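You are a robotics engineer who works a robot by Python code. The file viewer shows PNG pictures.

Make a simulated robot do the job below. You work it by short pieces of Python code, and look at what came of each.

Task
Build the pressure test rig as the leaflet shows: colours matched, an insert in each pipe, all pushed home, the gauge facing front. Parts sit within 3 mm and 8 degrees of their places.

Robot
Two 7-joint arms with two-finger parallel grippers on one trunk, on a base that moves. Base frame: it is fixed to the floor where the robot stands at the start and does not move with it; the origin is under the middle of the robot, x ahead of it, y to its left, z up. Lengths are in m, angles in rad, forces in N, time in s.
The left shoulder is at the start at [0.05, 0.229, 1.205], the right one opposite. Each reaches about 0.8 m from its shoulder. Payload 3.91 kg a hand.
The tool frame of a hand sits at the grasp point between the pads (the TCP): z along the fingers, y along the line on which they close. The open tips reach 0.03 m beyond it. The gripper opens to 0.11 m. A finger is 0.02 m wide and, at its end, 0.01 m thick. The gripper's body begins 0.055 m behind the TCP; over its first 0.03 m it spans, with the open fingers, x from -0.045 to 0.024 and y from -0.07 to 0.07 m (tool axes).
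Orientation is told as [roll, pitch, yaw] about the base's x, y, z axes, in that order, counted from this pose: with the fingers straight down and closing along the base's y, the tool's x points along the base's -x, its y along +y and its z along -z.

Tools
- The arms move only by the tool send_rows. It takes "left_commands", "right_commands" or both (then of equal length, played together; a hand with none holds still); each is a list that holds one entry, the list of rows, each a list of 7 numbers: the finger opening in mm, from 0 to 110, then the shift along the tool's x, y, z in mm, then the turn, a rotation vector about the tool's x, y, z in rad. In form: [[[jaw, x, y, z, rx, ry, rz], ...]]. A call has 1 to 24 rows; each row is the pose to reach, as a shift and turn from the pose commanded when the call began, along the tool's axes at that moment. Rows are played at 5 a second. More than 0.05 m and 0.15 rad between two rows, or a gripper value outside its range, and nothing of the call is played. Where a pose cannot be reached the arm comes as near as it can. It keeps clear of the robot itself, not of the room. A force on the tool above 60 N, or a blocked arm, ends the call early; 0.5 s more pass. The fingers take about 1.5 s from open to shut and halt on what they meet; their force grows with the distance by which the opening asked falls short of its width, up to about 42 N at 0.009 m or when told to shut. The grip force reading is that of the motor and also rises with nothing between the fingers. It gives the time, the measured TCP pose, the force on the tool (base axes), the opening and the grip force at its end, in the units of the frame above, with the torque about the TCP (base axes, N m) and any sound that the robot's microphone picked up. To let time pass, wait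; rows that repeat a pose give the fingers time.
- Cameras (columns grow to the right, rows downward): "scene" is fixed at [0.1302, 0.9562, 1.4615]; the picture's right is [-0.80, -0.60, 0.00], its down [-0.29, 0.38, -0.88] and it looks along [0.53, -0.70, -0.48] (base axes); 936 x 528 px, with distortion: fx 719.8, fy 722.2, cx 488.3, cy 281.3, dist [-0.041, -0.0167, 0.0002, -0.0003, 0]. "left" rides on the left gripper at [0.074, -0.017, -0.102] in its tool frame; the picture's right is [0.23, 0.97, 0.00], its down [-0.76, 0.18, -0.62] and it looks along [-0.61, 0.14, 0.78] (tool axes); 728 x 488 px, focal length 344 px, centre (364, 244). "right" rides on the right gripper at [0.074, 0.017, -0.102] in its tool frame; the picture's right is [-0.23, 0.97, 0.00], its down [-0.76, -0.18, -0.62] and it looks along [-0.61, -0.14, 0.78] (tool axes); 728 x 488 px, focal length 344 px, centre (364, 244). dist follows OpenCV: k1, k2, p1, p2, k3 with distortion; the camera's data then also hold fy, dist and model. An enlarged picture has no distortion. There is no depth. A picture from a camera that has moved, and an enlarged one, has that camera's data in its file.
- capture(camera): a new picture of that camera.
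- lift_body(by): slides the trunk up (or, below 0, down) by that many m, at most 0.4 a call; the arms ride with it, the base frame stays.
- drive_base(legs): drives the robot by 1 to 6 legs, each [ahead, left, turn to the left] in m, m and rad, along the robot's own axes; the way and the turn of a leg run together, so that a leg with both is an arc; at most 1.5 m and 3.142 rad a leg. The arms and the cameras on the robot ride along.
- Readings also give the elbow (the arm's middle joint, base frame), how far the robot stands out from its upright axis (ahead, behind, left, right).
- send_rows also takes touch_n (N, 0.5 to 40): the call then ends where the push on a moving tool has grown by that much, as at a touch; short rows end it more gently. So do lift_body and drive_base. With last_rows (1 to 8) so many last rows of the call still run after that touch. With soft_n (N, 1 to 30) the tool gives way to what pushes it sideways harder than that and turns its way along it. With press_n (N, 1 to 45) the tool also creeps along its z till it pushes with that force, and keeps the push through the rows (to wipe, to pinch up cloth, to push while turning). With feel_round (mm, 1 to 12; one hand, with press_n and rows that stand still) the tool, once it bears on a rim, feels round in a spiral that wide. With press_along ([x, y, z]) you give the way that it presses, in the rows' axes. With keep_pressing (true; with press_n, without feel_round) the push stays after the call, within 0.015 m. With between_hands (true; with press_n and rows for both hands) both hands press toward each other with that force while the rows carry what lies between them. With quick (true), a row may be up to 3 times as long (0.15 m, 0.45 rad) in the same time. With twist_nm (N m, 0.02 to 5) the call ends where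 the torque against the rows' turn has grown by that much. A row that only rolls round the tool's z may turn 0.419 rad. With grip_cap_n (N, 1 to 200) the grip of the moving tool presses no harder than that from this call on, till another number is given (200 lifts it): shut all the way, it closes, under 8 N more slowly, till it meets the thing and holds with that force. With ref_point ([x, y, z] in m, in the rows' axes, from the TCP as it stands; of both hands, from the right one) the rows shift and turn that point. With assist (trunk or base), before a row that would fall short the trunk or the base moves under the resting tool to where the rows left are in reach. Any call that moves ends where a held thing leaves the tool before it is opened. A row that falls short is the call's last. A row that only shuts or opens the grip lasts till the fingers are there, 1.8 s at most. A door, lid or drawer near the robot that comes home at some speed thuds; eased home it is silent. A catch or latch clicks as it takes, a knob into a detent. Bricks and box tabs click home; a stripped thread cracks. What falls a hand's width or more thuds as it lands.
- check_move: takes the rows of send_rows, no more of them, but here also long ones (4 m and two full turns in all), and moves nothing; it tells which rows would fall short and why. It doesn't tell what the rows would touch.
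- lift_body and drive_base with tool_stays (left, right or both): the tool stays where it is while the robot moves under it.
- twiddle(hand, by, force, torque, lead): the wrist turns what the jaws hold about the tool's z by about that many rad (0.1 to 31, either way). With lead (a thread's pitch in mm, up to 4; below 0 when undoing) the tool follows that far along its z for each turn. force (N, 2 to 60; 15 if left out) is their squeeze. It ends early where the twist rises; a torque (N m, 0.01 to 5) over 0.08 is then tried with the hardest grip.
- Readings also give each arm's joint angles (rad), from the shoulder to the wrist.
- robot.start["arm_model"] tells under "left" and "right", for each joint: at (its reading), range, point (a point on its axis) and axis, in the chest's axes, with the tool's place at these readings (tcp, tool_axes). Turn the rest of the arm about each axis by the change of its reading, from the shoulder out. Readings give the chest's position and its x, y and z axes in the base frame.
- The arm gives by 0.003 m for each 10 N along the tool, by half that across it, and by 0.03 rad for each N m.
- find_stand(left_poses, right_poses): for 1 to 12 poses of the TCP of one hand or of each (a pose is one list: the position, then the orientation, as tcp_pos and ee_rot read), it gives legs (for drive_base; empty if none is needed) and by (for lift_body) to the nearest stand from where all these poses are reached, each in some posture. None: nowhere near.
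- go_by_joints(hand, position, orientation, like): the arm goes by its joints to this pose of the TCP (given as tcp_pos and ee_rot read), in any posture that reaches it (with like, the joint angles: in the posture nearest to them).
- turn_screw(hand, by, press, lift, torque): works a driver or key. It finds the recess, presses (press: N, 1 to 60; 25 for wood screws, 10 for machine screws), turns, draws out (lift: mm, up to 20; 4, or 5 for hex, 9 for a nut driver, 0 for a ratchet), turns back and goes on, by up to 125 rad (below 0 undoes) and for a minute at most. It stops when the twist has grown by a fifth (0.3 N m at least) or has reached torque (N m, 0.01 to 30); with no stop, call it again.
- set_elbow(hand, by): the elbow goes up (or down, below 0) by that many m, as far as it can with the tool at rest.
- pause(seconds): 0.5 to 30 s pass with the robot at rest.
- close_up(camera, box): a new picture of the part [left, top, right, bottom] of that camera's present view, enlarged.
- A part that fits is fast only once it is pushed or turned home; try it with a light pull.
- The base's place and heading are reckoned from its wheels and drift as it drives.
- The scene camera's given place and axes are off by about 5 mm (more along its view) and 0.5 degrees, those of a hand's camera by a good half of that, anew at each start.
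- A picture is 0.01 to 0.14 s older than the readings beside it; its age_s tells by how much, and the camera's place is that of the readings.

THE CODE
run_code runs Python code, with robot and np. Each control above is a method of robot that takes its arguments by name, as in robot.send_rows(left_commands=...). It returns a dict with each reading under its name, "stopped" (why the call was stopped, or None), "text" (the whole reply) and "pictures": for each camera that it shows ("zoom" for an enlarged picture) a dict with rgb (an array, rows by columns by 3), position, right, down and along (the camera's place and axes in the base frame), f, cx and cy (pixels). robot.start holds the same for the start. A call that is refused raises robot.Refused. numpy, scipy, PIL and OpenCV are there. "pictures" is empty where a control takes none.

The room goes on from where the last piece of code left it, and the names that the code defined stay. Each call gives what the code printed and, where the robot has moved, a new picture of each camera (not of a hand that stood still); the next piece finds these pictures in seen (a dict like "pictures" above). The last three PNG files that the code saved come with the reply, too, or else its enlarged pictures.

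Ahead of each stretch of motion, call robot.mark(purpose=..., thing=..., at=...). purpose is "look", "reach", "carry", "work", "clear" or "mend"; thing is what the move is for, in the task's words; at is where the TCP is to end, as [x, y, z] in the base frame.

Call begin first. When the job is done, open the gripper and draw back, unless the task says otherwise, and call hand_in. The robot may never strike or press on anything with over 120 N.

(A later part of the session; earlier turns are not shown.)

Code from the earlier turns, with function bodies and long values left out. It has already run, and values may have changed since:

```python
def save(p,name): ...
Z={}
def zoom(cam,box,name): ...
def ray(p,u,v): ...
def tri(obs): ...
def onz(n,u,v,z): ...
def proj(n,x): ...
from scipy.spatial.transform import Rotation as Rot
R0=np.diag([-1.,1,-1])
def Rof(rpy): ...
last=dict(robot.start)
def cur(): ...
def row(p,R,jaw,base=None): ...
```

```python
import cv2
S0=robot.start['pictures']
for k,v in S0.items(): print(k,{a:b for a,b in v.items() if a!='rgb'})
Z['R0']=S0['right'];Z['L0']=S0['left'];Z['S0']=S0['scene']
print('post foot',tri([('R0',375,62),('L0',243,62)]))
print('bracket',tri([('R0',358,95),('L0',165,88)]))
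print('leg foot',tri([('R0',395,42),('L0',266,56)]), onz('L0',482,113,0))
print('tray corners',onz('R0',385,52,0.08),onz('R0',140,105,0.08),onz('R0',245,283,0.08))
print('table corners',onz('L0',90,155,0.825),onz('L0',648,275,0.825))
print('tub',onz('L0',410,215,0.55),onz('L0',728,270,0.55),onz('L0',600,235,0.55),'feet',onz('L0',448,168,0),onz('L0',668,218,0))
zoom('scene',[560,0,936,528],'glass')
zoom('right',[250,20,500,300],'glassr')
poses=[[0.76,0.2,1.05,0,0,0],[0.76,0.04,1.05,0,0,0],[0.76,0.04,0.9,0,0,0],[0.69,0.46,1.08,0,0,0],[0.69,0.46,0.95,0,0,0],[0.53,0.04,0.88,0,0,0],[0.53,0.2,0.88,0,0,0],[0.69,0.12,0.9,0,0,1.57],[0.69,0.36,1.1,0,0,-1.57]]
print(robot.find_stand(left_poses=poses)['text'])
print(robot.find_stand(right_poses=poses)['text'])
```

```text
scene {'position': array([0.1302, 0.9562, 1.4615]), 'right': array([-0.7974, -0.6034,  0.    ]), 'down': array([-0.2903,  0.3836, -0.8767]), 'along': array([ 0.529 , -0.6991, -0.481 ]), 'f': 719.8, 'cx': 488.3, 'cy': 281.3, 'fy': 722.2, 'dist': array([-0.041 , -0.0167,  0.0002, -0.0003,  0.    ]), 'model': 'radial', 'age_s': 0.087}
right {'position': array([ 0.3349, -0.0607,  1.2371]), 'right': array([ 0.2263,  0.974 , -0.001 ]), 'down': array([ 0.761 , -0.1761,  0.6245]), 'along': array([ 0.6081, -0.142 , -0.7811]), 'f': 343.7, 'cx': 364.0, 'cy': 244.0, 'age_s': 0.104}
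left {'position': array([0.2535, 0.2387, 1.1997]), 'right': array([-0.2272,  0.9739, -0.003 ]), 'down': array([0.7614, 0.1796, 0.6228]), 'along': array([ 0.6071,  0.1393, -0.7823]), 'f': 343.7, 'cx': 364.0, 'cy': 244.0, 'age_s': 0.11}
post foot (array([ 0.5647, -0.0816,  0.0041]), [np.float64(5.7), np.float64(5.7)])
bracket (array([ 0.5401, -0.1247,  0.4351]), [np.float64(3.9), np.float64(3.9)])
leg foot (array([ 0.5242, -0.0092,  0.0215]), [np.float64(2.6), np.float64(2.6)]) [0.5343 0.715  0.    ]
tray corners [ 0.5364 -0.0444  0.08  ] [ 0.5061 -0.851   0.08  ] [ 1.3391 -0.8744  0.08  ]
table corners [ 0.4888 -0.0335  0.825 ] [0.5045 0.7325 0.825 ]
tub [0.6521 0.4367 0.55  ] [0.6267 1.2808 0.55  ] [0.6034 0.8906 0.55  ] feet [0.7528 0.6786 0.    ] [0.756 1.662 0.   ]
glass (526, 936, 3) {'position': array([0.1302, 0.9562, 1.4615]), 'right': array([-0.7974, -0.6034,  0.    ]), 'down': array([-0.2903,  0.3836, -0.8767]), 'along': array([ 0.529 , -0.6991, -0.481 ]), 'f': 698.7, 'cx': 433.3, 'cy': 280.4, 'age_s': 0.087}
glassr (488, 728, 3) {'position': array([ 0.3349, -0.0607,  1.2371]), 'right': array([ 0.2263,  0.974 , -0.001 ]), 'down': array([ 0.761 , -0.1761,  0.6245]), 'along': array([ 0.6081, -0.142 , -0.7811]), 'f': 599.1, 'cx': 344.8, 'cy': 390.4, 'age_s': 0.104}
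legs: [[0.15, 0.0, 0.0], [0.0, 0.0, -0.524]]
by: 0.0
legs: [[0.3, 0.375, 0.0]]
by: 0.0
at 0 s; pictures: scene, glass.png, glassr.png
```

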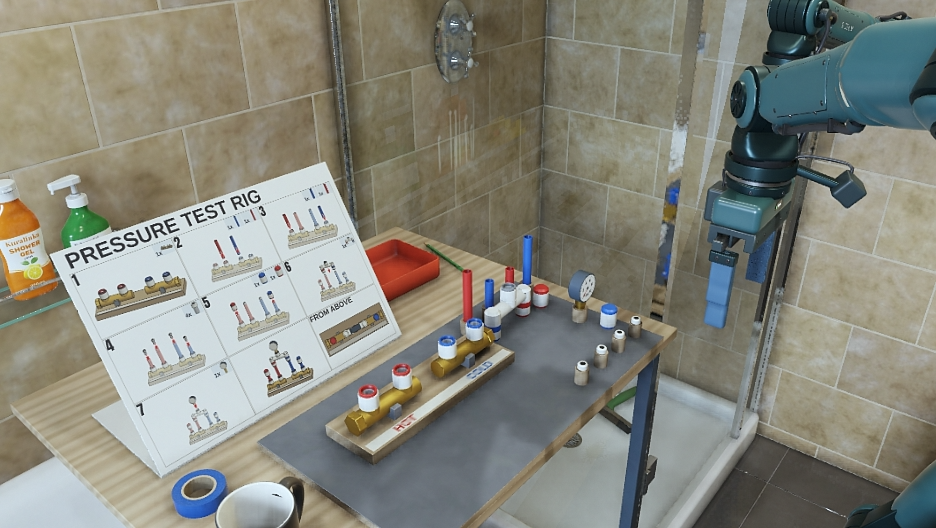

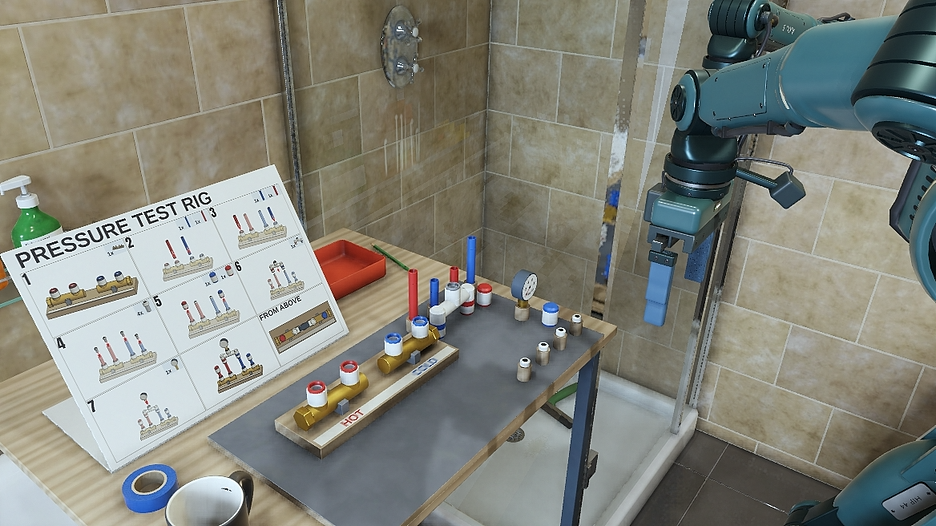

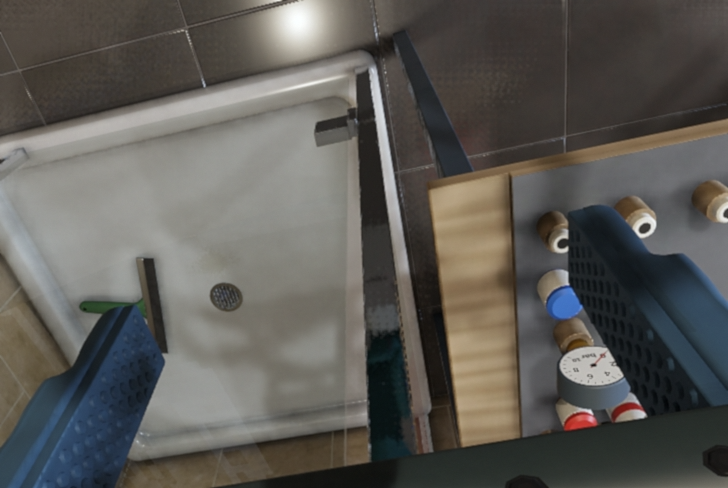

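```python
from scipy.optimize import least_squares
AM=robot.start['arm_model']
def fk(q,h='left',allp=False):
    m=AM[h];R=np.eye(3);t=np.zeros(3);pts=[]
    for i in range(7):
        a=np.array(m['axis'][i]);a/=np.linalg.norm(a);p=np.array(m['point'][i])
        pts.append(R@p+t)
        Ri=Rot.from_rotvec(a*(q[i]-m['at'][i])).as_matrix()
        t=R@(p-Ri@p)+t;R=R@Ri
    P=R@np.array(m['tcp'])+t;Rt=R@np.array(m['tool_axes']).T
    return (P,Rt,pts) if allp else (P,Rt)
rng=np.array(AM['left']['range'])
def torobot(p,R,st,zc=1.205):
    Rz=Rot.from_euler('z',st[2]).as_matrix()
    return Rz.T@(np.array(p)-[st[0],st[1],zc]),Rz.T@R
mid=rng.mean(1);half=(rng[:,1]-rng[:,0])/2
def ik(p,R,q0,w=0.02):
    def f(q):
        P,Rt=fk(q)
        return np.r_[(P-p)*30,Rot.from_matrix(Rt@R.T).as_rotvec()*10,w*((q-mid)/half)**3*5]
    s=least_squares(f,np.clip(q0,rng[:,0]+1e-3,rng[:,1]-1e-3),bounds=(rng[:,0],rng[:,1]),max_nfev=60)
    P,Rt=fk(s.x)
    return s.x,np.linalg.norm(P-p),np.linalg.norm(Rot.from_matrix(Rt@R.T).as_rotvec())
T=[((0.75,0.19,1.03),0),((0.745,0.035,1.04),0),((0.745,0.085,0.9),0),((0.69,0.465,1.03),0),((0.69,0.465,0.93),0),((0.535,0.04,0.885),0),((0.537,0.2,0.885),0),((0.70,0.14,0.9),1.57),((0.70,0.14,0.9),-1.57),((0.69,0.36,1.06),1.57),((0.69,0.36,1.06),-1.57),((0.69,0.36,1.14),0)]
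qn=np.array([1.2,0.5,1.0,1.5,1.4,1.5,-1.0])
import time
for st in [(0.22,0,0),(0.15,0.05,-0.524),(0.12,0.08,-0.7)]:
    print(st)
    for p,y in T:
        pr,Rr=torobot(p,Rof([0,0,y]),st)
        best=None
        for q0 in ([1.5,0.5,1.3,1.5,1.4,1.5,1.5],[1.5,0.5,1.3,1.5,-1.4,1.5,-1.5],[1.5,0.5,-1.3,1.5,1.4,1.5,0],[1.5,0.5,1.3,1.5,1.4,-1.5,0],AM['left']['at']):
            q,e,er=ik(pr,Rr,np.array(q0,float))
            mg=np.min(np.minimum(q-rng[:,0],rng[:,1]-q))
            if e<0.002 and er<0.01: print('  ',p,y,np.round(q,2),round(mg,2),np.round(fk(q,allp=True)[2][3],2))
    break
```

```text
(0.22, 0, 0)
   (0.75, 0.19, 1.03) 0 [ 1.72  0.62 -1.76  1.46 -1.44  1.49 -2.33] 0.52 [0.31 0.39 0.04]
   (0.75, 0.19, 1.03) 0 [ 1.69  0.63 -1.71  1.46  1.67 -1.52  0.82] 0.49 [0.31 0.4  0.03]
   (0.745, 0.035, 1.04) 0 [ 1.74  0.23 -1.76  1.28 -1.37  1.48 -2.12] 0.53 [0.35 0.28 0.05]
   (0.745, 0.035, 1.04) 0 [ 1.74  0.23 -1.76  1.28 -1.37  1.48 -2.12] 0.53 [0.35 0.28 0.05]
   (0.745, 0.035, 1.04) 0 [ 1.7   0.23 -1.7   1.28  1.72 -1.52  1.03] 0.49 [0.35 0.28 0.04]
   (0.745, 0.085, 0.9) 0 [ 1.44  0.34 -1.74  1.3  -1.64  1.33 -2.17] 0.67 [ 0.35  0.32 -0.04]
   (0.745, 0.085, 0.9) 0 [ 1.44  0.34 -1.74  1.3  -1.64  1.33 -2.17] 0.67 [ 0.35  0.32 -0.04]
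   (0.745, 0.085, 0.9) 0 [ 1.37  0.35 -1.63  1.3   1.42 -1.4   0.97] 0.61 [ 0.34  0.32 -0.06]
   (0.69, 0.465, 1.03) 0 [ 1.9  -0.15  1.96  1.46  1.2   1.29  1.95] 0.26 [0.35 0.2  0.09]
   (0.69, 0.465, 1.03) 0 [ 1.65  1.23 -1.63  1.46 -1.54  1.59 -2.91] 0.09 [0.17 0.51 0.01]
   (0.69, 0.465, 1.03) 0 [ 1.9  -0.15  1.96  1.46  1.2   1.29  1.95] 0.26 [0.35 0.2  0.09]
   (0.69, 0.465, 1.03) 0 [ 1.62  1.23 -1.59  1.46  1.58 -1.6   0.23] 0.41 [0.17 0.51 0.01]
   (0.69, 0.465, 1.03) 0 [-0.82  2.11  0.5   1.46 -1.15  1.25 -2.99] 0.01 [0.18 0.49 0.1 ]
   (0.69, 0.465, 0.93) 0 [ 1.66 -0.13  1.98  1.42  1.41  1.2   1.91] 0.27 [0.36 0.21 0.02]
   (0.69, 0.465, 0.93) 0 [ 1.36  1.2  -1.55  1.42 -1.62  1.38 -2.92] 0.08 [ 0.18  0.51 -0.03]
   (0.69, 0.465, 0.93) 0 [ 1.66 -0.13  1.98  1.42  1.41  1.2   1.91] 0.27 [0.36 0.21 0.02]
   (0.69, 0.465, 0.93) 0 [ 0.95  1.15 -0.98  1.42  1.33 -1.55  0.2 ] 0.46 [ 0.17  0.51 -0.07]
   (0.69, 0.465, 0.93) 0 [-1.06  2.16  0.46  1.42 -1.13  0.99 -3.  ] 0.0 [0.21 0.48 0.07]
   (0.535, 0.04, 0.885) 0 [ 1.41  0.39 -1.87  2.05 -1.88  1.33 -1.42] 0.46 [ 0.34  0.33 -0.05]
   (0.535, 0.04, 0.885) 0 [ 1.41  0.39 -1.87  2.05 -1.88  1.33 -1.42] 0.46 [ 0.34  0.33 -0.05]
   (0.535, 0.04, 0.885) 0 [ 1.33  0.41 -1.79  2.05  1.23 -1.4   1.69] 0.46 [ 0.33  0.33 -0.07]
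   (0.537, 0.2, 0.885) 0 [ 1.24  0.99 -1.7   2.25 -1.98  1.37 -1.83] 0.26 [ 0.22  0.48 -0.06]
   (0.537, 0.2, 0.885) 0 [ 1.24  0.99 -1.7   2.25 -1.98  1.37 -1.83] 0.26 [ 0.22  0.48 -0.06]
   (0.537, 0.2, 0.885) 0 [ 1.15  1.   -1.61  2.25  1.14 -1.42  1.29] 0.26 [ 0.22  0.48 -0.08]
   (0.537, 0.2, 0.885) 0 [-1.15  2.5   0.54  2.25 -1.8   0.77 -1.61] 0.0 [0.29 0.41 0.09]
   (0.7, 0.14, 0.9) 1.57 [ 1.42  0.58 -1.73  1.6  -1.7   1.34 -0.53] 0.67 [ 0.32  0.38 -0.04]
   (0.7, 0.14, 0.9) 1.57 [ 1.42  0.58 -1.73  1.6  -1.7   1.34 -0.53] 0.67 [ 0.32  0.38 -0.04]
   (0.7, 0.14, 0.9) 1.57 [ 1.15  0.57 -1.34  1.6   1.22 -1.57  2.56] 0.44 [ 0.3   0.38 -0.11]
   (0.7, 0.14, 0.9) -1.57 [ 1.36  0.58 -1.65  1.6   1.39 -1.39 -0.53] 0.62 [ 0.31  0.38 -0.06]
   (0.69, 0.36, 1.06) 1.57 [ 1.8   1.11 -1.74  1.66 -1.46  1.6  -1.03] 0.4 [0.2  0.5  0.03]
   (0.69, 0.36, 1.06) 1.57 [ 1.8   1.11 -1.74  1.66 -1.46  1.6  -1.03] 0.4 [0.2  0.5  0.03]
   (0.69, 0.36, 1.06) 1.57 [ 1.27 -0.4   1.02  1.65 -1.3  -2.01  0.46] 0.0 [ 0.33  0.12 -0.08]
   (0.69, 0.36, 1.06) 1.57 [-0.76  2.26  0.54  1.66 -1.09  1.23 -1.14] 0.31 [0.2  0.46 0.14]
   (0.69, 0.36, 1.06) -1.57 [ 1.27 -0.4   1.02  1.65  1.84  2.01  0.46] 0.0 [ 0.33  0.12 -0.08]
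   (0.69, 0.36, 1.06) -1.57 [ 1.27 -0.4   1.02  1.65  1.84  2.01  0.46] 0.0 [ 0.33  0.12 -0.08]
   (0.69, 0.36, 1.06) -1.57 [ 1.27 -0.4   1.02  1.65  1.84  2.01  0.46] 0.0 [ 0.33  0.12 -0.08]
   (0.69, 0.36, 1.06) -1.57 [ 1.77  1.11 -1.69  1.66  1.66 -1.62 -1.03] 0.39 [0.2  0.5  0.03]
   (0.69, 0.36, 1.14) 0 [ 2.02  1.06 -1.78  1.58 -1.35  1.74 -2.62] 0.26 [0.2  0.49 0.07]
   (0.69, 0.36, 1.14) 0 [ 2.01  1.06 -1.78  1.58  1.79 -1.74  0.52] 0.26 [0.2  0.49 0.07]
   (0.69, 0.36, 1.14) 0 [-0.69  2.23  0.7   1.58 -1.08  1.47 -2.72] 0.28 [0.19 0.47 0.14]
at 0 s; pictures: none, as the robot has not moved
```

```python
zoom('scene',[700,330,936,528],'base')
zoom('left',[200,0,728,260],'floorL')
for z in (0.2,0.3,0.5,0.7,0.9): print(z,onz('glass',830,480,z),onz('glass',790,515,z))
print(robot.start['text'][:1500])
```

```text
base (526, 936, 3) {'position': array([0.1302, 0.9562, 1.4615]), 'right': array([-0.7974, -0.6034,  0.    ]), 'down': array([-0.2903,  0.3836, -0.8767]), 'along': array([ 0.529 , -0.6991, -0.481 ]), 'f': 1856.5, 'cx': -399.5, 'cy': -125.8, 'age_s': 0.087}
floorL (488, 728, 3) {'position': array([0.2535, 0.2387, 1.1997]), 'right': array([-0.2272,  0.9739, -0.003 ]), 'down': array([0.7614, 0.1796, 0.6228]), 'along': array([ 0.6071,  0.1393, -0.7823]), 'f': 473.9, 'cx': 226.1, 'cy': 336.4, 'age_s': 0.11}
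0.2 [ 0.1187 -0.6514  0.2   ] [ 0.17   -0.4728  0.2   ]
0.3 [ 0.1196 -0.5239  0.3   ] [ 0.1668 -0.3596  0.3   ]
0.5 [ 0.1214 -0.2691  0.5   ] [ 0.1605 -0.133   0.5   ]
0.7 [ 0.1233 -0.0142  0.7   ] [0.1542 0.0936 0.7   ]
0.9 [0.1251 0.2407 0.9   ] [0.1479 0.3201 0.9   ]
time_s: 0.0
left_tcp_pos: [0.3272, 0.256, 1.0979]
left_ee_rot: [-0.002, 0.0, -0.001]
left_wrist_force: [1.4, -0.3, 0.3]
left_wrist_torque: [-0.02, 0.0, -0.03]
left_width: 0.11
left_grasp_force: 0.0
left_joint angles: [-0.386, 2.204, 0.518, 2.281, -1.08, 1.239, -2.231]
left_elbow: [0.1352, 0.4727, 1.373]
right_tcp_pos: [0.4087, -0.0774, 1.1347]
right_ee_rot: [-0.002, 0.0, 0.0]
right_wrist_force: [0.7, 0.2, -0.1]
right_wrist_torque: [-0.03, -0.04, 0.0]
right_width: 0.1102
right_grasp_force: 0.1
right_joint angles: [1.707, 0.487, -1.346, 1.812, -1.381, 1.82, -1.78]
right_elbow: [0.3313, -0.3578, 1.2465]
trunk travel left (down, up): [-0.425, 0.078]
robot x, y, heading: [0.0021, -0.0027, -0.006]
stands out: [0.454, 0.295, 0.546, 0.418]
chest position: [0.0012, 0.0005, 1.2049]
chest axes: [[1.0, 0.0, 0.0], [0.0, 1.0, 0.0], [0.0, 0.0, 1.0]]
at 0 s; pictures: base.png, floorL.png
```

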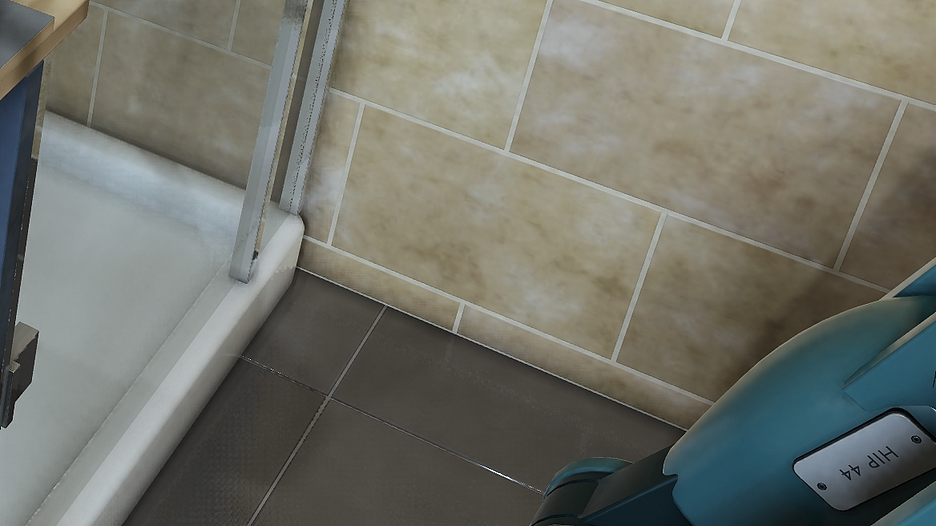

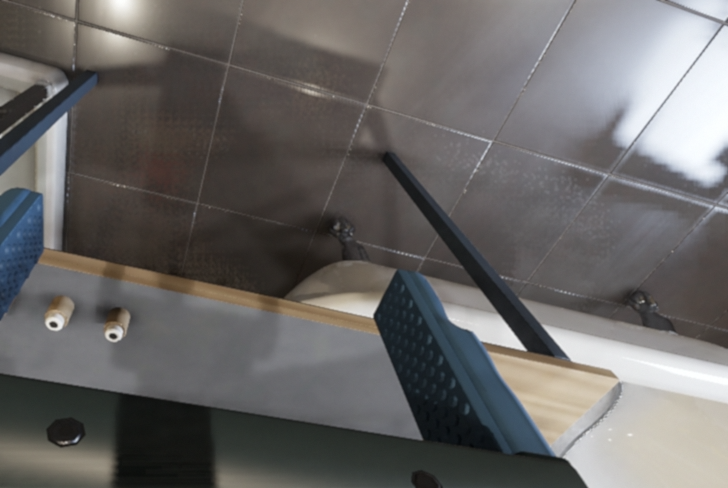

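```python
def rowh(h,p,R,jaw):
    return row(p,R,jaw,base=(np.array(last[h+'_tcp_pos']),Rof(last[h+'_ee_rot'])))
for p in [(0.23,-0.2,1.13),(0.23,-0.3,1.0),(0.22,-0.3,0.9),(0.23,-0.18,0.95),(0.22,-0.12,0.95),(0.22,-0.25,0.85)]:
    p0=np.array(last['right_tcp_pos'])
    rows=[rowh('right',p0+(np.array(p)-p0)*s,Rof([0,0,0]),110) for s in np.linspace(0.1,1,10)]
    print(p,robot.check_move(right_commands=[rows])['text'])
    q=np.array(last['right_joint angles'])
st=(0.18,0.02,0)
q0=np.array([1.5,0.6,-1.7,1.5,-1.5,1.45,-2.2])
for p,y in [((0.6,0.22,1.08),0)]+T[:8]+[((0.70,0.14,0.9),3.14),((0.69,0.36,1.06),3.14),((0.69,0.36,1.14),0)]:
    pr,Rr=torobot(p,Rof([0,0,y]),st)
    q00=q0.copy();q00[6]+=y
    q,e,er=ik(pr,Rr,q00)
    print(p,y,np.round(q,2),round(e,4),np.round(fk(q,allp=True)[2][3],2))
```

```text
(0.23, -0.2, 1.13) right hand would fall short: row 10 (row 10: joint 4 at its end (1 is at the shoulder); short by 0.014 m and 0.0 rad; the last pose is in reach with the trunk moved by -0.05 m; with assist the robot looks for a place from which the rows are in reach)
(0.23, -0.3, 1.0) right hand would fall short: row 8, 9, 10 (row 8: joint 4 at its end (1 is at the shoulder); short by 0.016 m and 0.0 rad; the last pose is in reach with the trunk moved by -0.15 m; with assist the robot looks for a place from which the rows are in reach)
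(0.22, -0.3, 0.9) right hand would fall short: row 8, 9, 10 (row 8: joint 4 at its end (1 is at the shoulder); short by 0.021 m and 0.0 rad; the last pose is in reach with the trunk moved by 0.05 m; with assist the robot looks for a place from which the rows are in reach)
(0.23, -0.18, 0.95) right hand would fall short: row 9, 10 (row 9: joint 4 at its end (1 is at the shoulder); short by 0.025 m and 0.0 rad; the last pose is in reach with the trunk moved by -0.2 m; with assist the robot looks for a place from which the rows are in reach)
(0.22, -0.12, 0.95) right hand would fall short: row 10 (row 10: joint 4 at its end (1 is at the shoulder); short by 0.028 m and 0.0 rad; the last pose is in reach with the trunk moved by 0.05 m; with assist the robot looks for a place from which the rows are in reach)
(0.22, -0.25, 0.85) every row is in reach
(0.6, 0.22, 1.08) 0 [ 1.9   0.86 -1.76  1.94 -1.35  1.55 -2.08] 0.0 [0.26 0.45 0.07]
(0.75, 0.19, 1.03) 0 [ 1.7   0.48 -1.74  1.22 -1.42  1.5  -2.42] 0.0 [0.33 0.35 0.03]
(0.745, 0.035, 1.04) 0 [ 1.7   0.08 -1.73  0.97 -1.38  1.52 -2.26] 0.0 [0.36 0.23 0.04]
(0.745, 0.085, 0.9) 0 [ 1.42  0.19 -1.71  1.01 -1.61  1.35 -2.3 ] 0.0 [ 0.35  0.27 -0.05]
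(0.69, 0.465, 1.03) 0 [ 1.67  1.08 -1.67  1.31 -1.52  1.57 -2.91] 0.0 [0.21 0.49 0.01]
(0.69, 0.465, 0.93) 0 [ 1.4   1.05 -1.59  1.27 -1.6   1.38 -2.92] 0.0 [ 0.22  0.49 -0.03]
(0.535, 0.04, 0.885) 0 [ 1.42  0.32 -1.84  1.88 -1.81  1.32 -1.54] 0.0 [ 0.35  0.31 -0.05]
(0.537, 0.2, 0.885) 0 [ 1.31  0.87 -1.74  2.11 -1.91  1.35 -1.86] 0.0 [ 0.26  0.45 -0.06]
(0.7, 0.14, 0.9) 1.57 [ 1.43  0.45 -1.73  1.38 -1.66  1.34 -0.62] 0.0 [ 0.33  0.35 -0.04]
(0.7, 0.14, 0.9) 3.14 [ 1.43  0.45 -1.72  1.38 -1.66  1.34  0.95] 0.0 [ 0.33  0.35 -0.04]
(0.69, 0.36, 1.06) 3.14 [ 1.8   0.96 -1.77  1.49 -1.44  1.58  0.52] 0.0 [0.24 0.47 0.04]
(0.69, 0.36, 1.14) 0 [ 1.98  0.91 -1.8   1.42 -1.34  1.71 -2.65] 0.0 [0.24 0.46 0.08]
at 0 s; pictures: scene
```

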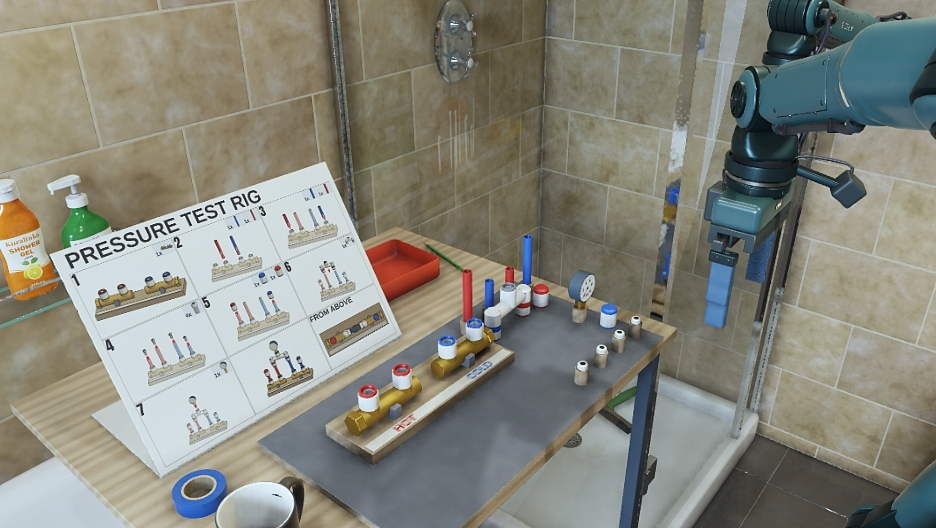

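```python
from scipy.spatial.transform import Slerp
LOG=[]
def upd(r,show=True):
    global last
    for k,v in r.items():
        if k not in('pictures','text'): last[k]=v
    LOG.append({k:v for k,v in r.items() if k!='pictures'})
    if show:
        print('t',r.get('time_s'),'stop:',r.get('stopped'),'| p',last['left_tcp_pos'],'rot',last['left_ee_rot'],'F',last['left_wrist_force'],'T',last['left_wrist_torque'],'w',last['left_width'],'g',last['left_grasp_force'])
        for l in r['text'].split('\n'):
            if not any(l.startswith(s) for s in('time_s','left_','right_','trunk','robot x','stands','chest')): print('   >',l)
    return r
def path_rows(wps,Rend=None,jaw=None,h='left',vmax=0.04,wmax=0.13,rot_win=(0,1),jaw_win=(0,1),jaw0=None,nmin=2,smooth=0.03,base=None):
    p0,Rc=base if base is not None else (np.array(last[h+'_tcp_pos']),Rof(last[h+'_ee_rot']))
    P=np.array([p0]+[np.array(w,float) for w in wps])
    # round the corners
    pts=[P[0]]
    for i in range(1,len(P)-1):
        a,b,c=P[i-1],P[i],P[i+1]
        la,lc=np.linalg.norm(b-a),np.linalg.norm(c-b)
        d=min(smooth,la/2,lc/2)
        s,e=b+(a-b)/la*d,b+(c-b)/lc*d
        for t in np.linspace(0,1,8): pts.append((1-t)**2*s+2*t*(1-t)*b+t*t*e)
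    pts.append(P[-1]);pts=np.array(pts)
    L=np.r_[0,np.cumsum(np.linalg.norm(np.diff(pts,axis=0),axis=1)+1e-9)]
    Rend=Rc if Rend is None else Rend
    rv=Rot.from_matrix(Rc.T@Rend).as_rotvec()
    j0=last[h+'_width']*1000 if jaw0 is None else jaw0
    for n in range(nmin,25):
        t=np.arange(1,n+1)/n
        s=0.45*t+0.55*(3*t**2-2*t**3)
        pp=np.array([np.interp(s*L[-1],L,pts[:,k]) for k in range(3)]).T
        sr=np.clip((s-rot_win[0])/(rot_win[1]-rot_win[0]),0,1)
        if np.max(np.diff(np.r_[0,s]))*L[-1]<=vmax and np.max(np.diff(np.r_[0,sr]))*np.linalg.norm(rv)<=wmax: break
    sj=np.clip((s-jaw_win[0])/(jaw_win[1]-jaw_win[0]),0,1)
    return [[float(np.clip(j0+(jaw-j0)*sj[i],0,110))]+list(map(float,Rc.T@(pp[i]-p0)*1000))+list(map(float,rv*sr[i])) for i in range(n)]
rows=path_rows([(0.21,-0.26,0.84)],Rof([0,0,0]),110,h='right',vmax=0.045)
c=robot.check_move(right_commands=[rows]);print(len(rows),c['text'])
if 'every row' in c['text']:
    robot.mark(purpose='clear',thing='right hand, away from the shower glass before driving to the table',at=[0.21,-0.26,0.84])
    r=upd(robot.send_rows(right_commands=[rows]))
    print(r['text'])
    YAW=0.2
    pr,Rr=torobot((0.41,0.21,1.08),Rof([0,0,YAW]),(0,0,0))
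    q,e,er=ik(pr,Rr,q0);print(q,e)
    robot.mark(purpose='reach',thing='long red pipe',at=[0.41,0.21,1.08])
    r=upd(robot.go_by_joints(hand='left',position=[0.41,0.21,1.08],orientation=[0,0,YAW],like=list(map(float,q))))
    print(r['text'])
```

```text
12 every row is in reach
t 3.0 stop: None | p [0.3273, 0.256, 1.0978] rot [-0.002, 0.0, -0.001] F [0.3, 0.1, 0.5] T [-0.02, -0.01, 0.02] w 0.11 g 0.0
   > right joints allow a turn about the tool's z of: [4.887, -1.222]
time_s: 3.0
left_tcp_pos: [0.3273, 0.256, 1.0978]
left_ee_rot: [-0.002, 0.0, -0.001]
left_wrist_force: [0.3, 0.1, 0.5]
left_wrist_torque: [-0.02, -0.01, 0.02]
left_width: 0.11
left_grasp_force: 0.0
left_joint angles: [-0.382, 2.204, 0.52, 2.278, -1.075, 1.244, -2.234]
left_elbow: [0.1368, 0.4738, 1.3742]
right_tcp_pos: [0.2096, -0.2592, 0.8402]
right_ee_rot: [-0.002, 0.0, 0.0]
right_wrist_force: [0.9, -0.3, 0.9]
right_wrist_torque: [-0.02, -0.01, 0.03]
right_width: 0.1102
right_grasp_force: 0.0
right_joint angles: [1.047, 1.314, -1.895, 2.477, -2.349, 1.21, -1.806]
right_elbow: [0.1295, -0.5238, 1.1471]
right joints allow a turn about the tool's z of: [4.887, -1.222]
trunk travel left (down, up): [-0.425, 0.078]
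robot x, y, heading: [0.0021, -0.0027, -0.006]
stands out: [0.376, 0.295, 0.546, 0.586]
chest position: [0.0005, 0.001, 1.2025]
chest axes: [[1.0, 0.0, 0.0], [0.0, 1.0, -0.0001], [0.0, 0.0001, 1.0]]
[ 1.9104  0.9093 -1.7661  1.9877 -1.3516  1.5563 -1.8851] 1.025812590888619e-05
t 7.7 stop: None | p [0.4099, 0.2102, 1.0803] rot [-0.002, 0.001, 0.2] F [-0.1, -0.8, 0.8] T [0.02, 0.02, 0.01] w 0.11 g 0.1
time_s: 7.7
left_tcp_pos: [0.4099, 0.2102, 1.0803]
left_ee_rot: [-0.002, 0.001, 0.2]
left_wrist_force: [-0.1, -0.8, 0.8]
left_wrist_torque: [0.02, 0.02, 0.01]
left_width: 0.11
left_grasp_force: 0.1
left_joint angles: [1.862, 0.915, -1.71, 1.986, -1.37, 1.585, -1.883]
left_elbow: [0.2477, 0.4613, 1.2596]
right_tcp_pos: [0.2094, -0.2587, 0.8399]
right_ee_rot: [-0.002, 0.0, 0.0]
right_wrist_force: [0.5, -0.3, 0.3]
right_wrist_torque: [0.01, 0.0, 0.01]
right_width: 0.1102
right_grasp_force: 0.1
right_joint angles: [1.045, 1.306, -1.904, 2.468, -2.358, 1.204, -1.801]
right_elbow: [0.1318, -0.5219, 1.1521]
trunk travel left (down, up): [-0.425, 0.078]
robot x, y, heading: [0.0021, -0.0027, -0.006]
stands out: [0.458, 0.295, 0.526, 0.585]
chest position: [-0.0005, -0.0005, 1.2054]
chest axes: [[1.0, 0.0, 0.0001], [0.0, 1.0, 0.0], [-0.0001, 0.0, 1.0]]
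at 8 s; pictures: scene, right, left
```

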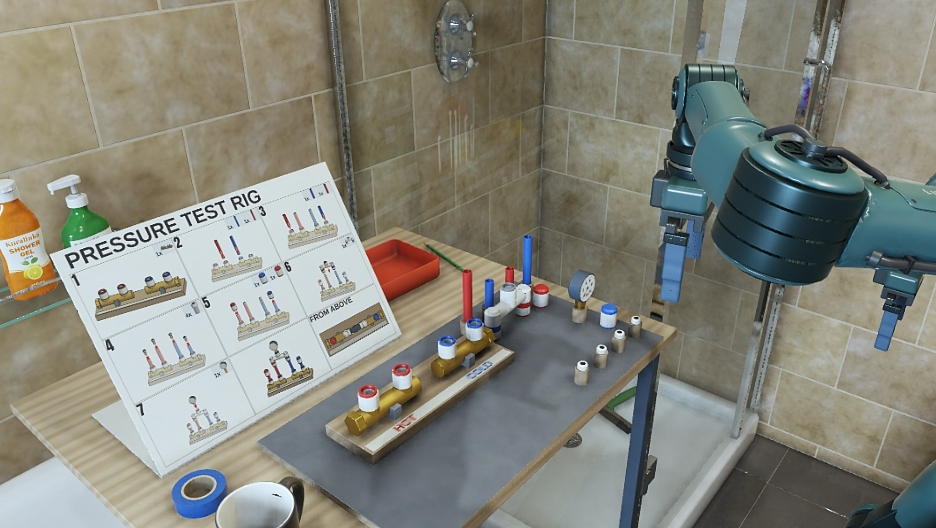

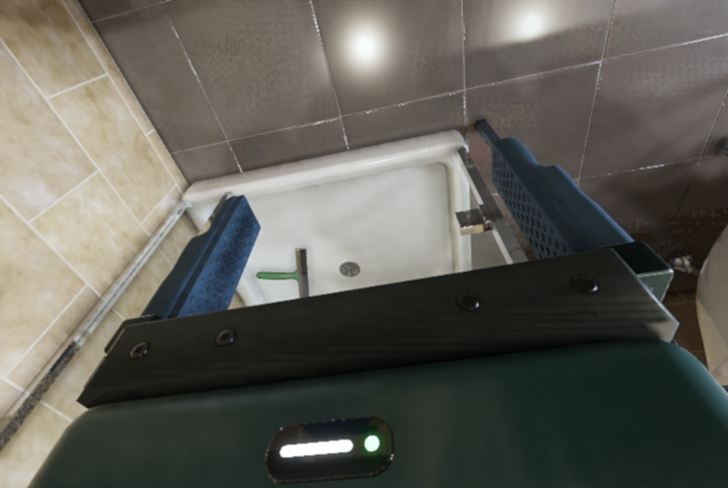

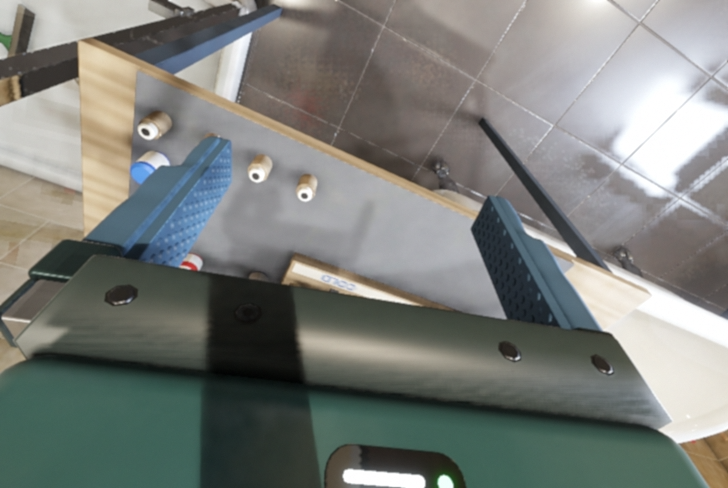

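```python
def zq(cam,box,name):
    r=robot.close_up(camera=cam,box=list(map(float,box)));p=r['pictures']['zoom'];Z[name]=p
    p['tcp']=np.array(last['left_tcp_pos']);p['Rt']=Rof(last['left_ee_rot']);return p
zq('scene',[330,350,460,425],'sHot');zq('scene',[400,305,530,380],'sCold');zq('scene',[440,255,590,345],'sBr');zq('scene',[450,225,590,305],'sPipes')
zq('left',[110,90,350,250],'La')
robot.mark(purpose='reach',thing='long red pipe',at=[0.60,0.25,1.08])
r=upd(robot.drive_base(legs=[[0.19,0.04,0.0]]))
print(r['text'])
for n in('sHot','sCold','sBr'): save(Z[n],n+'.png')
```

```text
t 9.6 stop: None | p [0.6027, 0.2472, 1.0785] rot [-0.002, 0.001, 0.194] F [0.4, 0.1, -0.4] T [0.03, 0.0, 0.0] w 0.11 g 0.1
time_s: 9.6
left_tcp_pos: [0.6027, 0.2472, 1.0785]
left_ee_rot: [-0.002, 0.001, 0.194]
left_wrist_force: [0.4, 0.1, -0.4]
left_wrist_torque: [0.03, 0.0, 0.0]
left_width: 0.11
left_grasp_force: 0.1
left_joint angles: [1.861, 0.915, -1.709, 1.988, -1.37, 1.585, -1.881]
left_elbow: [0.4407, 0.5005, 1.2645]
right_tcp_pos: [0.4013, -0.2215, 0.8391]
right_ee_rot: [-0.002, 0.0, -0.002]
right_wrist_force: [-0.6, -1.2, -0.4]
right_wrist_torque: [0.02, 0.0, -0.04]
right_width: 0.1102
right_grasp_force: 0.2
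right_joint angles: [1.045, 1.307, -1.904, 2.47, -2.356, 1.206, -1.801]
right_elbow: [0.3242, -0.4879, 1.1488]
trunk travel left (down, up): [-0.426, 0.077]
robot x, y, heading: [0.1984, 0.0375, -0.004]
stands out: [0.458, 0.295, 0.526, 0.585]
chest position: [0.1939, 0.0376, 1.2053]
chest axes: [[1.0, -0.0027, -0.0004], [0.0027, 1.0, -0.0002], [0.0004, 0.0002, 1.0]]
at 10 s; pictures: scene, right, left, sHot.png, sCold.png, sBr.png
```

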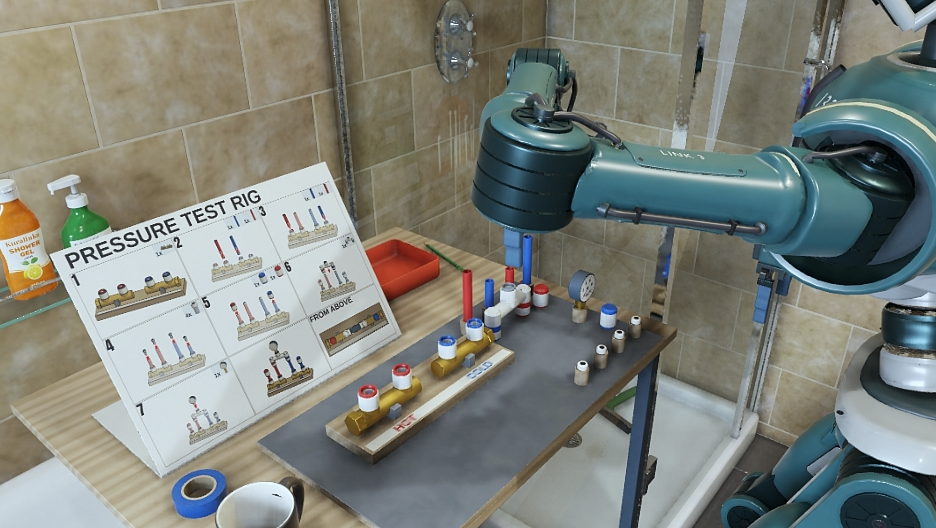

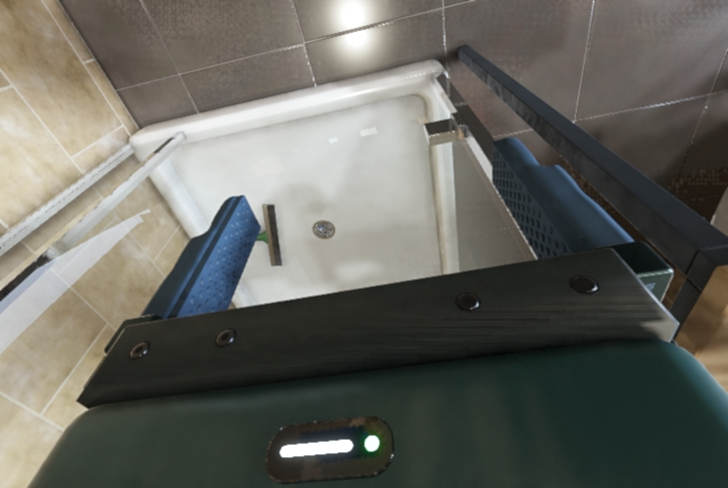

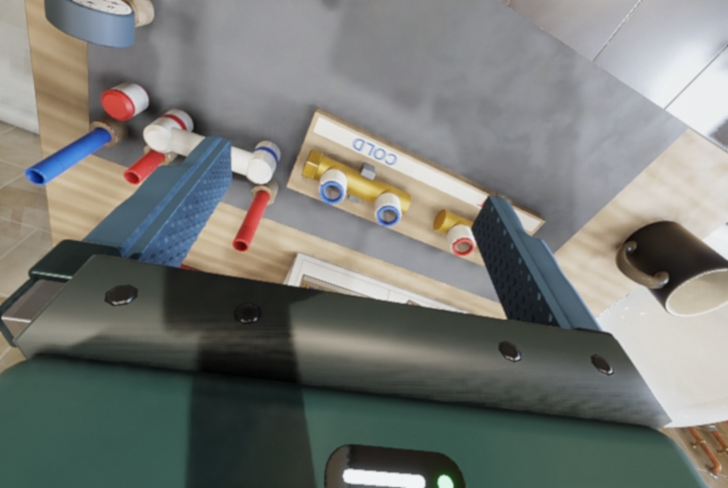

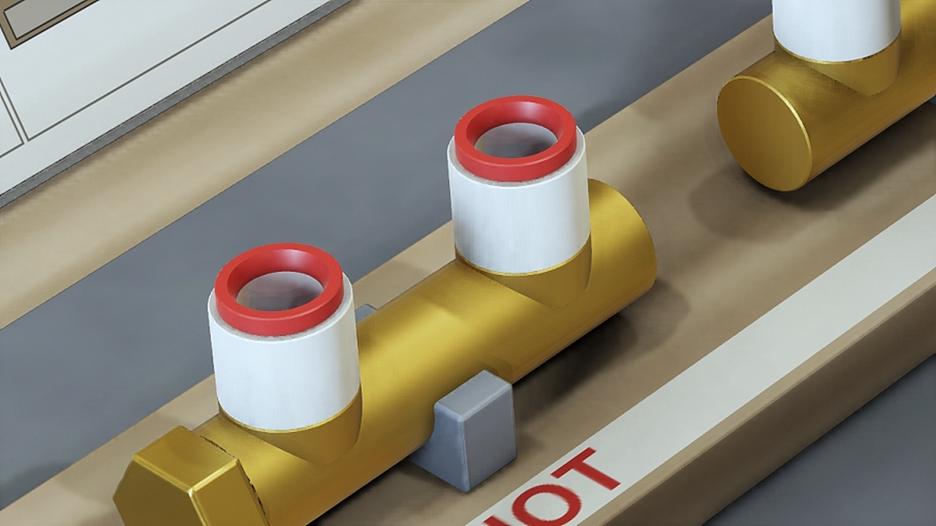

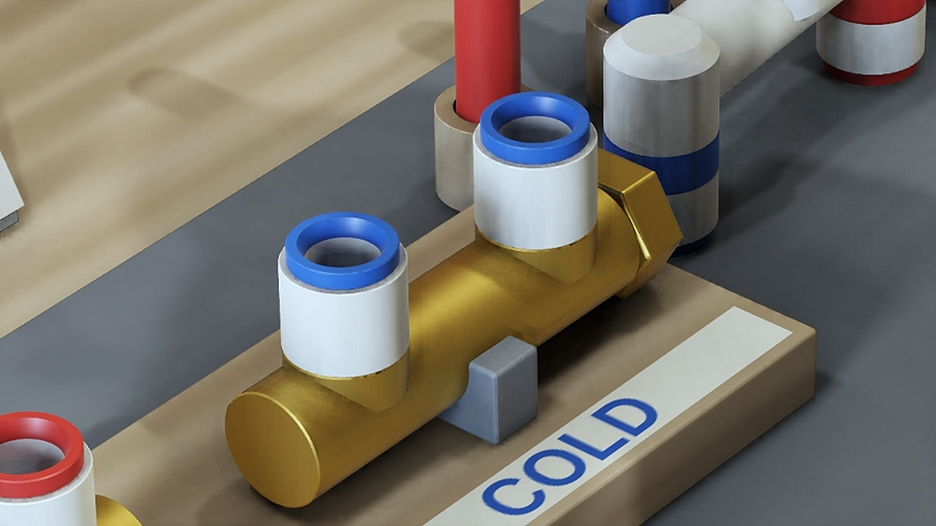

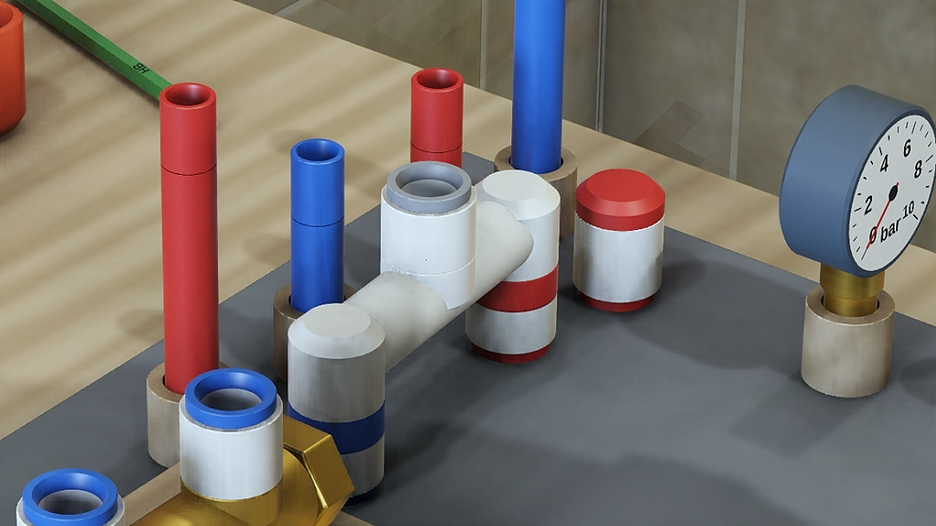

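```python
save(zq('left',[215,130,425,270],'Lb1'),'a.png')
save(zq('left',[360,170,510,270],'Lb2'),'b.png')
save(zq('left',[10,70,210,204],'Lb3'),'c.png')
```

```text
at 10 s; pictures: a.png, b.png, c.png
```

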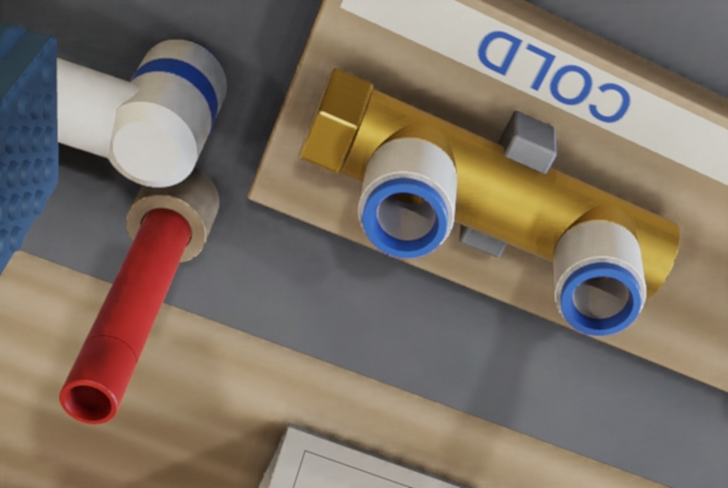

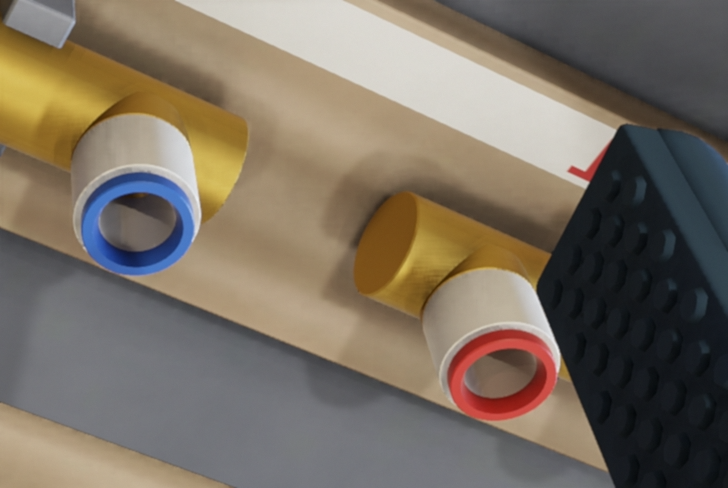

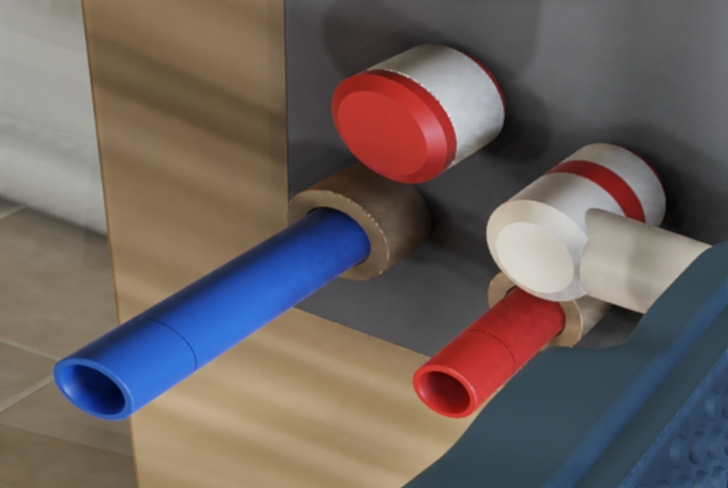

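```python
O={'co':[('sCold',535,120),('Lb1',405,221)],'ci':[('sCold',342.5,243),('Lb1',602,300)],'hi':[('sHot',515.5,131),('Lb2',502,379)],
'LR':[('sBr',188,96),('Lb1',88.5,401)],'LB':[('p1',506,58),('Lb3',93,389)],'SR':[('sBr',437,78),('Lb3',444,391)],'rc':[('sBr',620,184),('Lb3',383,131)],
'brR':[('sBr',515,186),('Lb3',535,257)],'brB':[('sBr',336,320),('Lb1',152,155)]}
for k,o in O.items(): print(k,tri(o))
```

```text
co (array([0.6912, 0.2534, 0.9027]), [np.float64(3.8), np.float64(3.8)])
ci (array([0.6929, 0.3131, 0.9024]), [np.float64(3.3), np.float64(3.3)])
hi (array([0.6966, 0.4025, 0.902 ]), [np.float64(3.2), np.float64(3.2)])
LR (array([0.7512, 0.1933, 0.9424]), [np.float64(3.5), np.float64(3.5)])
LB (array([0.7452, 0.0378, 0.9443]), [np.float64(4.5), np.float64(4.5)])
SR (array([0.7485, 0.0849, 0.9031]), [np.float64(4.1), np.float64(4.1)])
rc (array([0.7075, 0.0513, 0.8664]), [np.float64(4.4), np.float64(4.4)])
brR (array([0.7153, 0.0942, 0.8828]), [np.float64(4.7), np.float64(4.7)])
brB (array([0.7098, 0.1854, 0.8846]), [np.float64(4.5), np.float64(4.5)])
at 10 s; pictures: none, as the robot has not moved
```

```python
RW=Rof([0,0,YAW])
def go(wps,R=None,jaw=None,show=True,check=True,kw={},**k):
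    global JAW
    if jaw is None: jaw=JAW
    rows=path_rows(wps,RW if R is None else R,jaw,jaw0=JAW,**k)
    if check:
        c=robot.check_move(left_commands=[rows])
        if 'every row' not in c['text']: raise RuntimeError(c['text'])
    r=upd(robot.send_rows(left_commands=[rows],**kw),show);JAW=jaw
    return r
JAW=110
robot.mark(purpose='reach',thing='long red pipe',at=[0.751,0.193,0.998])
r=go([(0.751,0.193,0.998)],jaw=44,vmax=0.035)
print(last['left_joint angles'],last['chest position'])
Z['Lc']=robot.capture(camera='left')['pictures']['left']
```

```text
t 11.5 stop: None | p [0.75, 0.1949, 0.9993] rot [0.002, 0.004, 0.2] F [0.4, -0.5, -0.2] T [-0.01, -0.04, 0.03] w 0.0437 g 0.1
   > left joints allow a turn about the tool's z of: [0.873, -5.236]
[1.637, 0.487, -1.737, 1.293, -1.475, 1.463, -2.145] [0.194, 0.0375, 1.2054]
at 11 s; pictures: scene, left
```

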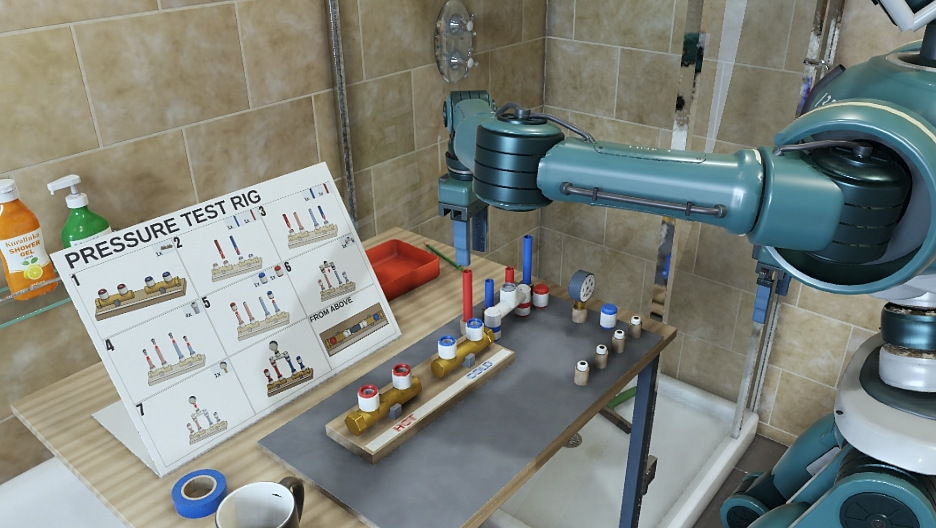

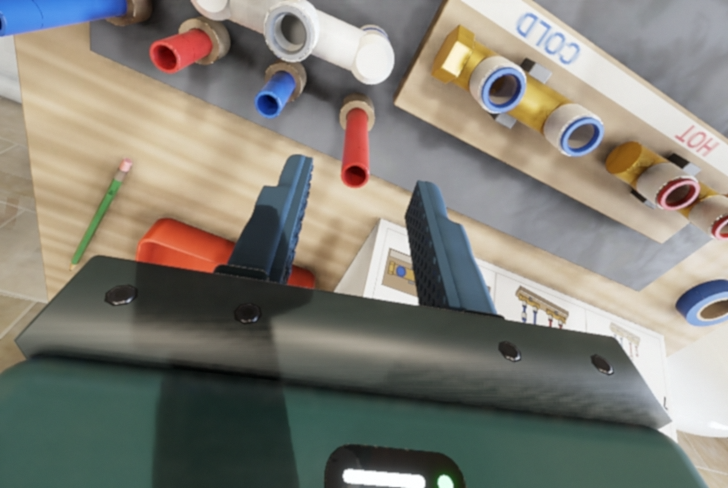

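```python
save(zq('left',[265,85,455,215],'Lc1'),'a.png')
save(zq('left',[450,40,640,170],'Lc2'),'b.png')
save(zq('left',[140,0,400,130],'Lc3'),'c.png')
zq('left',[608,150,728,240],'Lc4');
zq('scene',[410,200,530,300],'Sc');
```

```text
at 11 s; pictures: a.png, b.png, c.png
```

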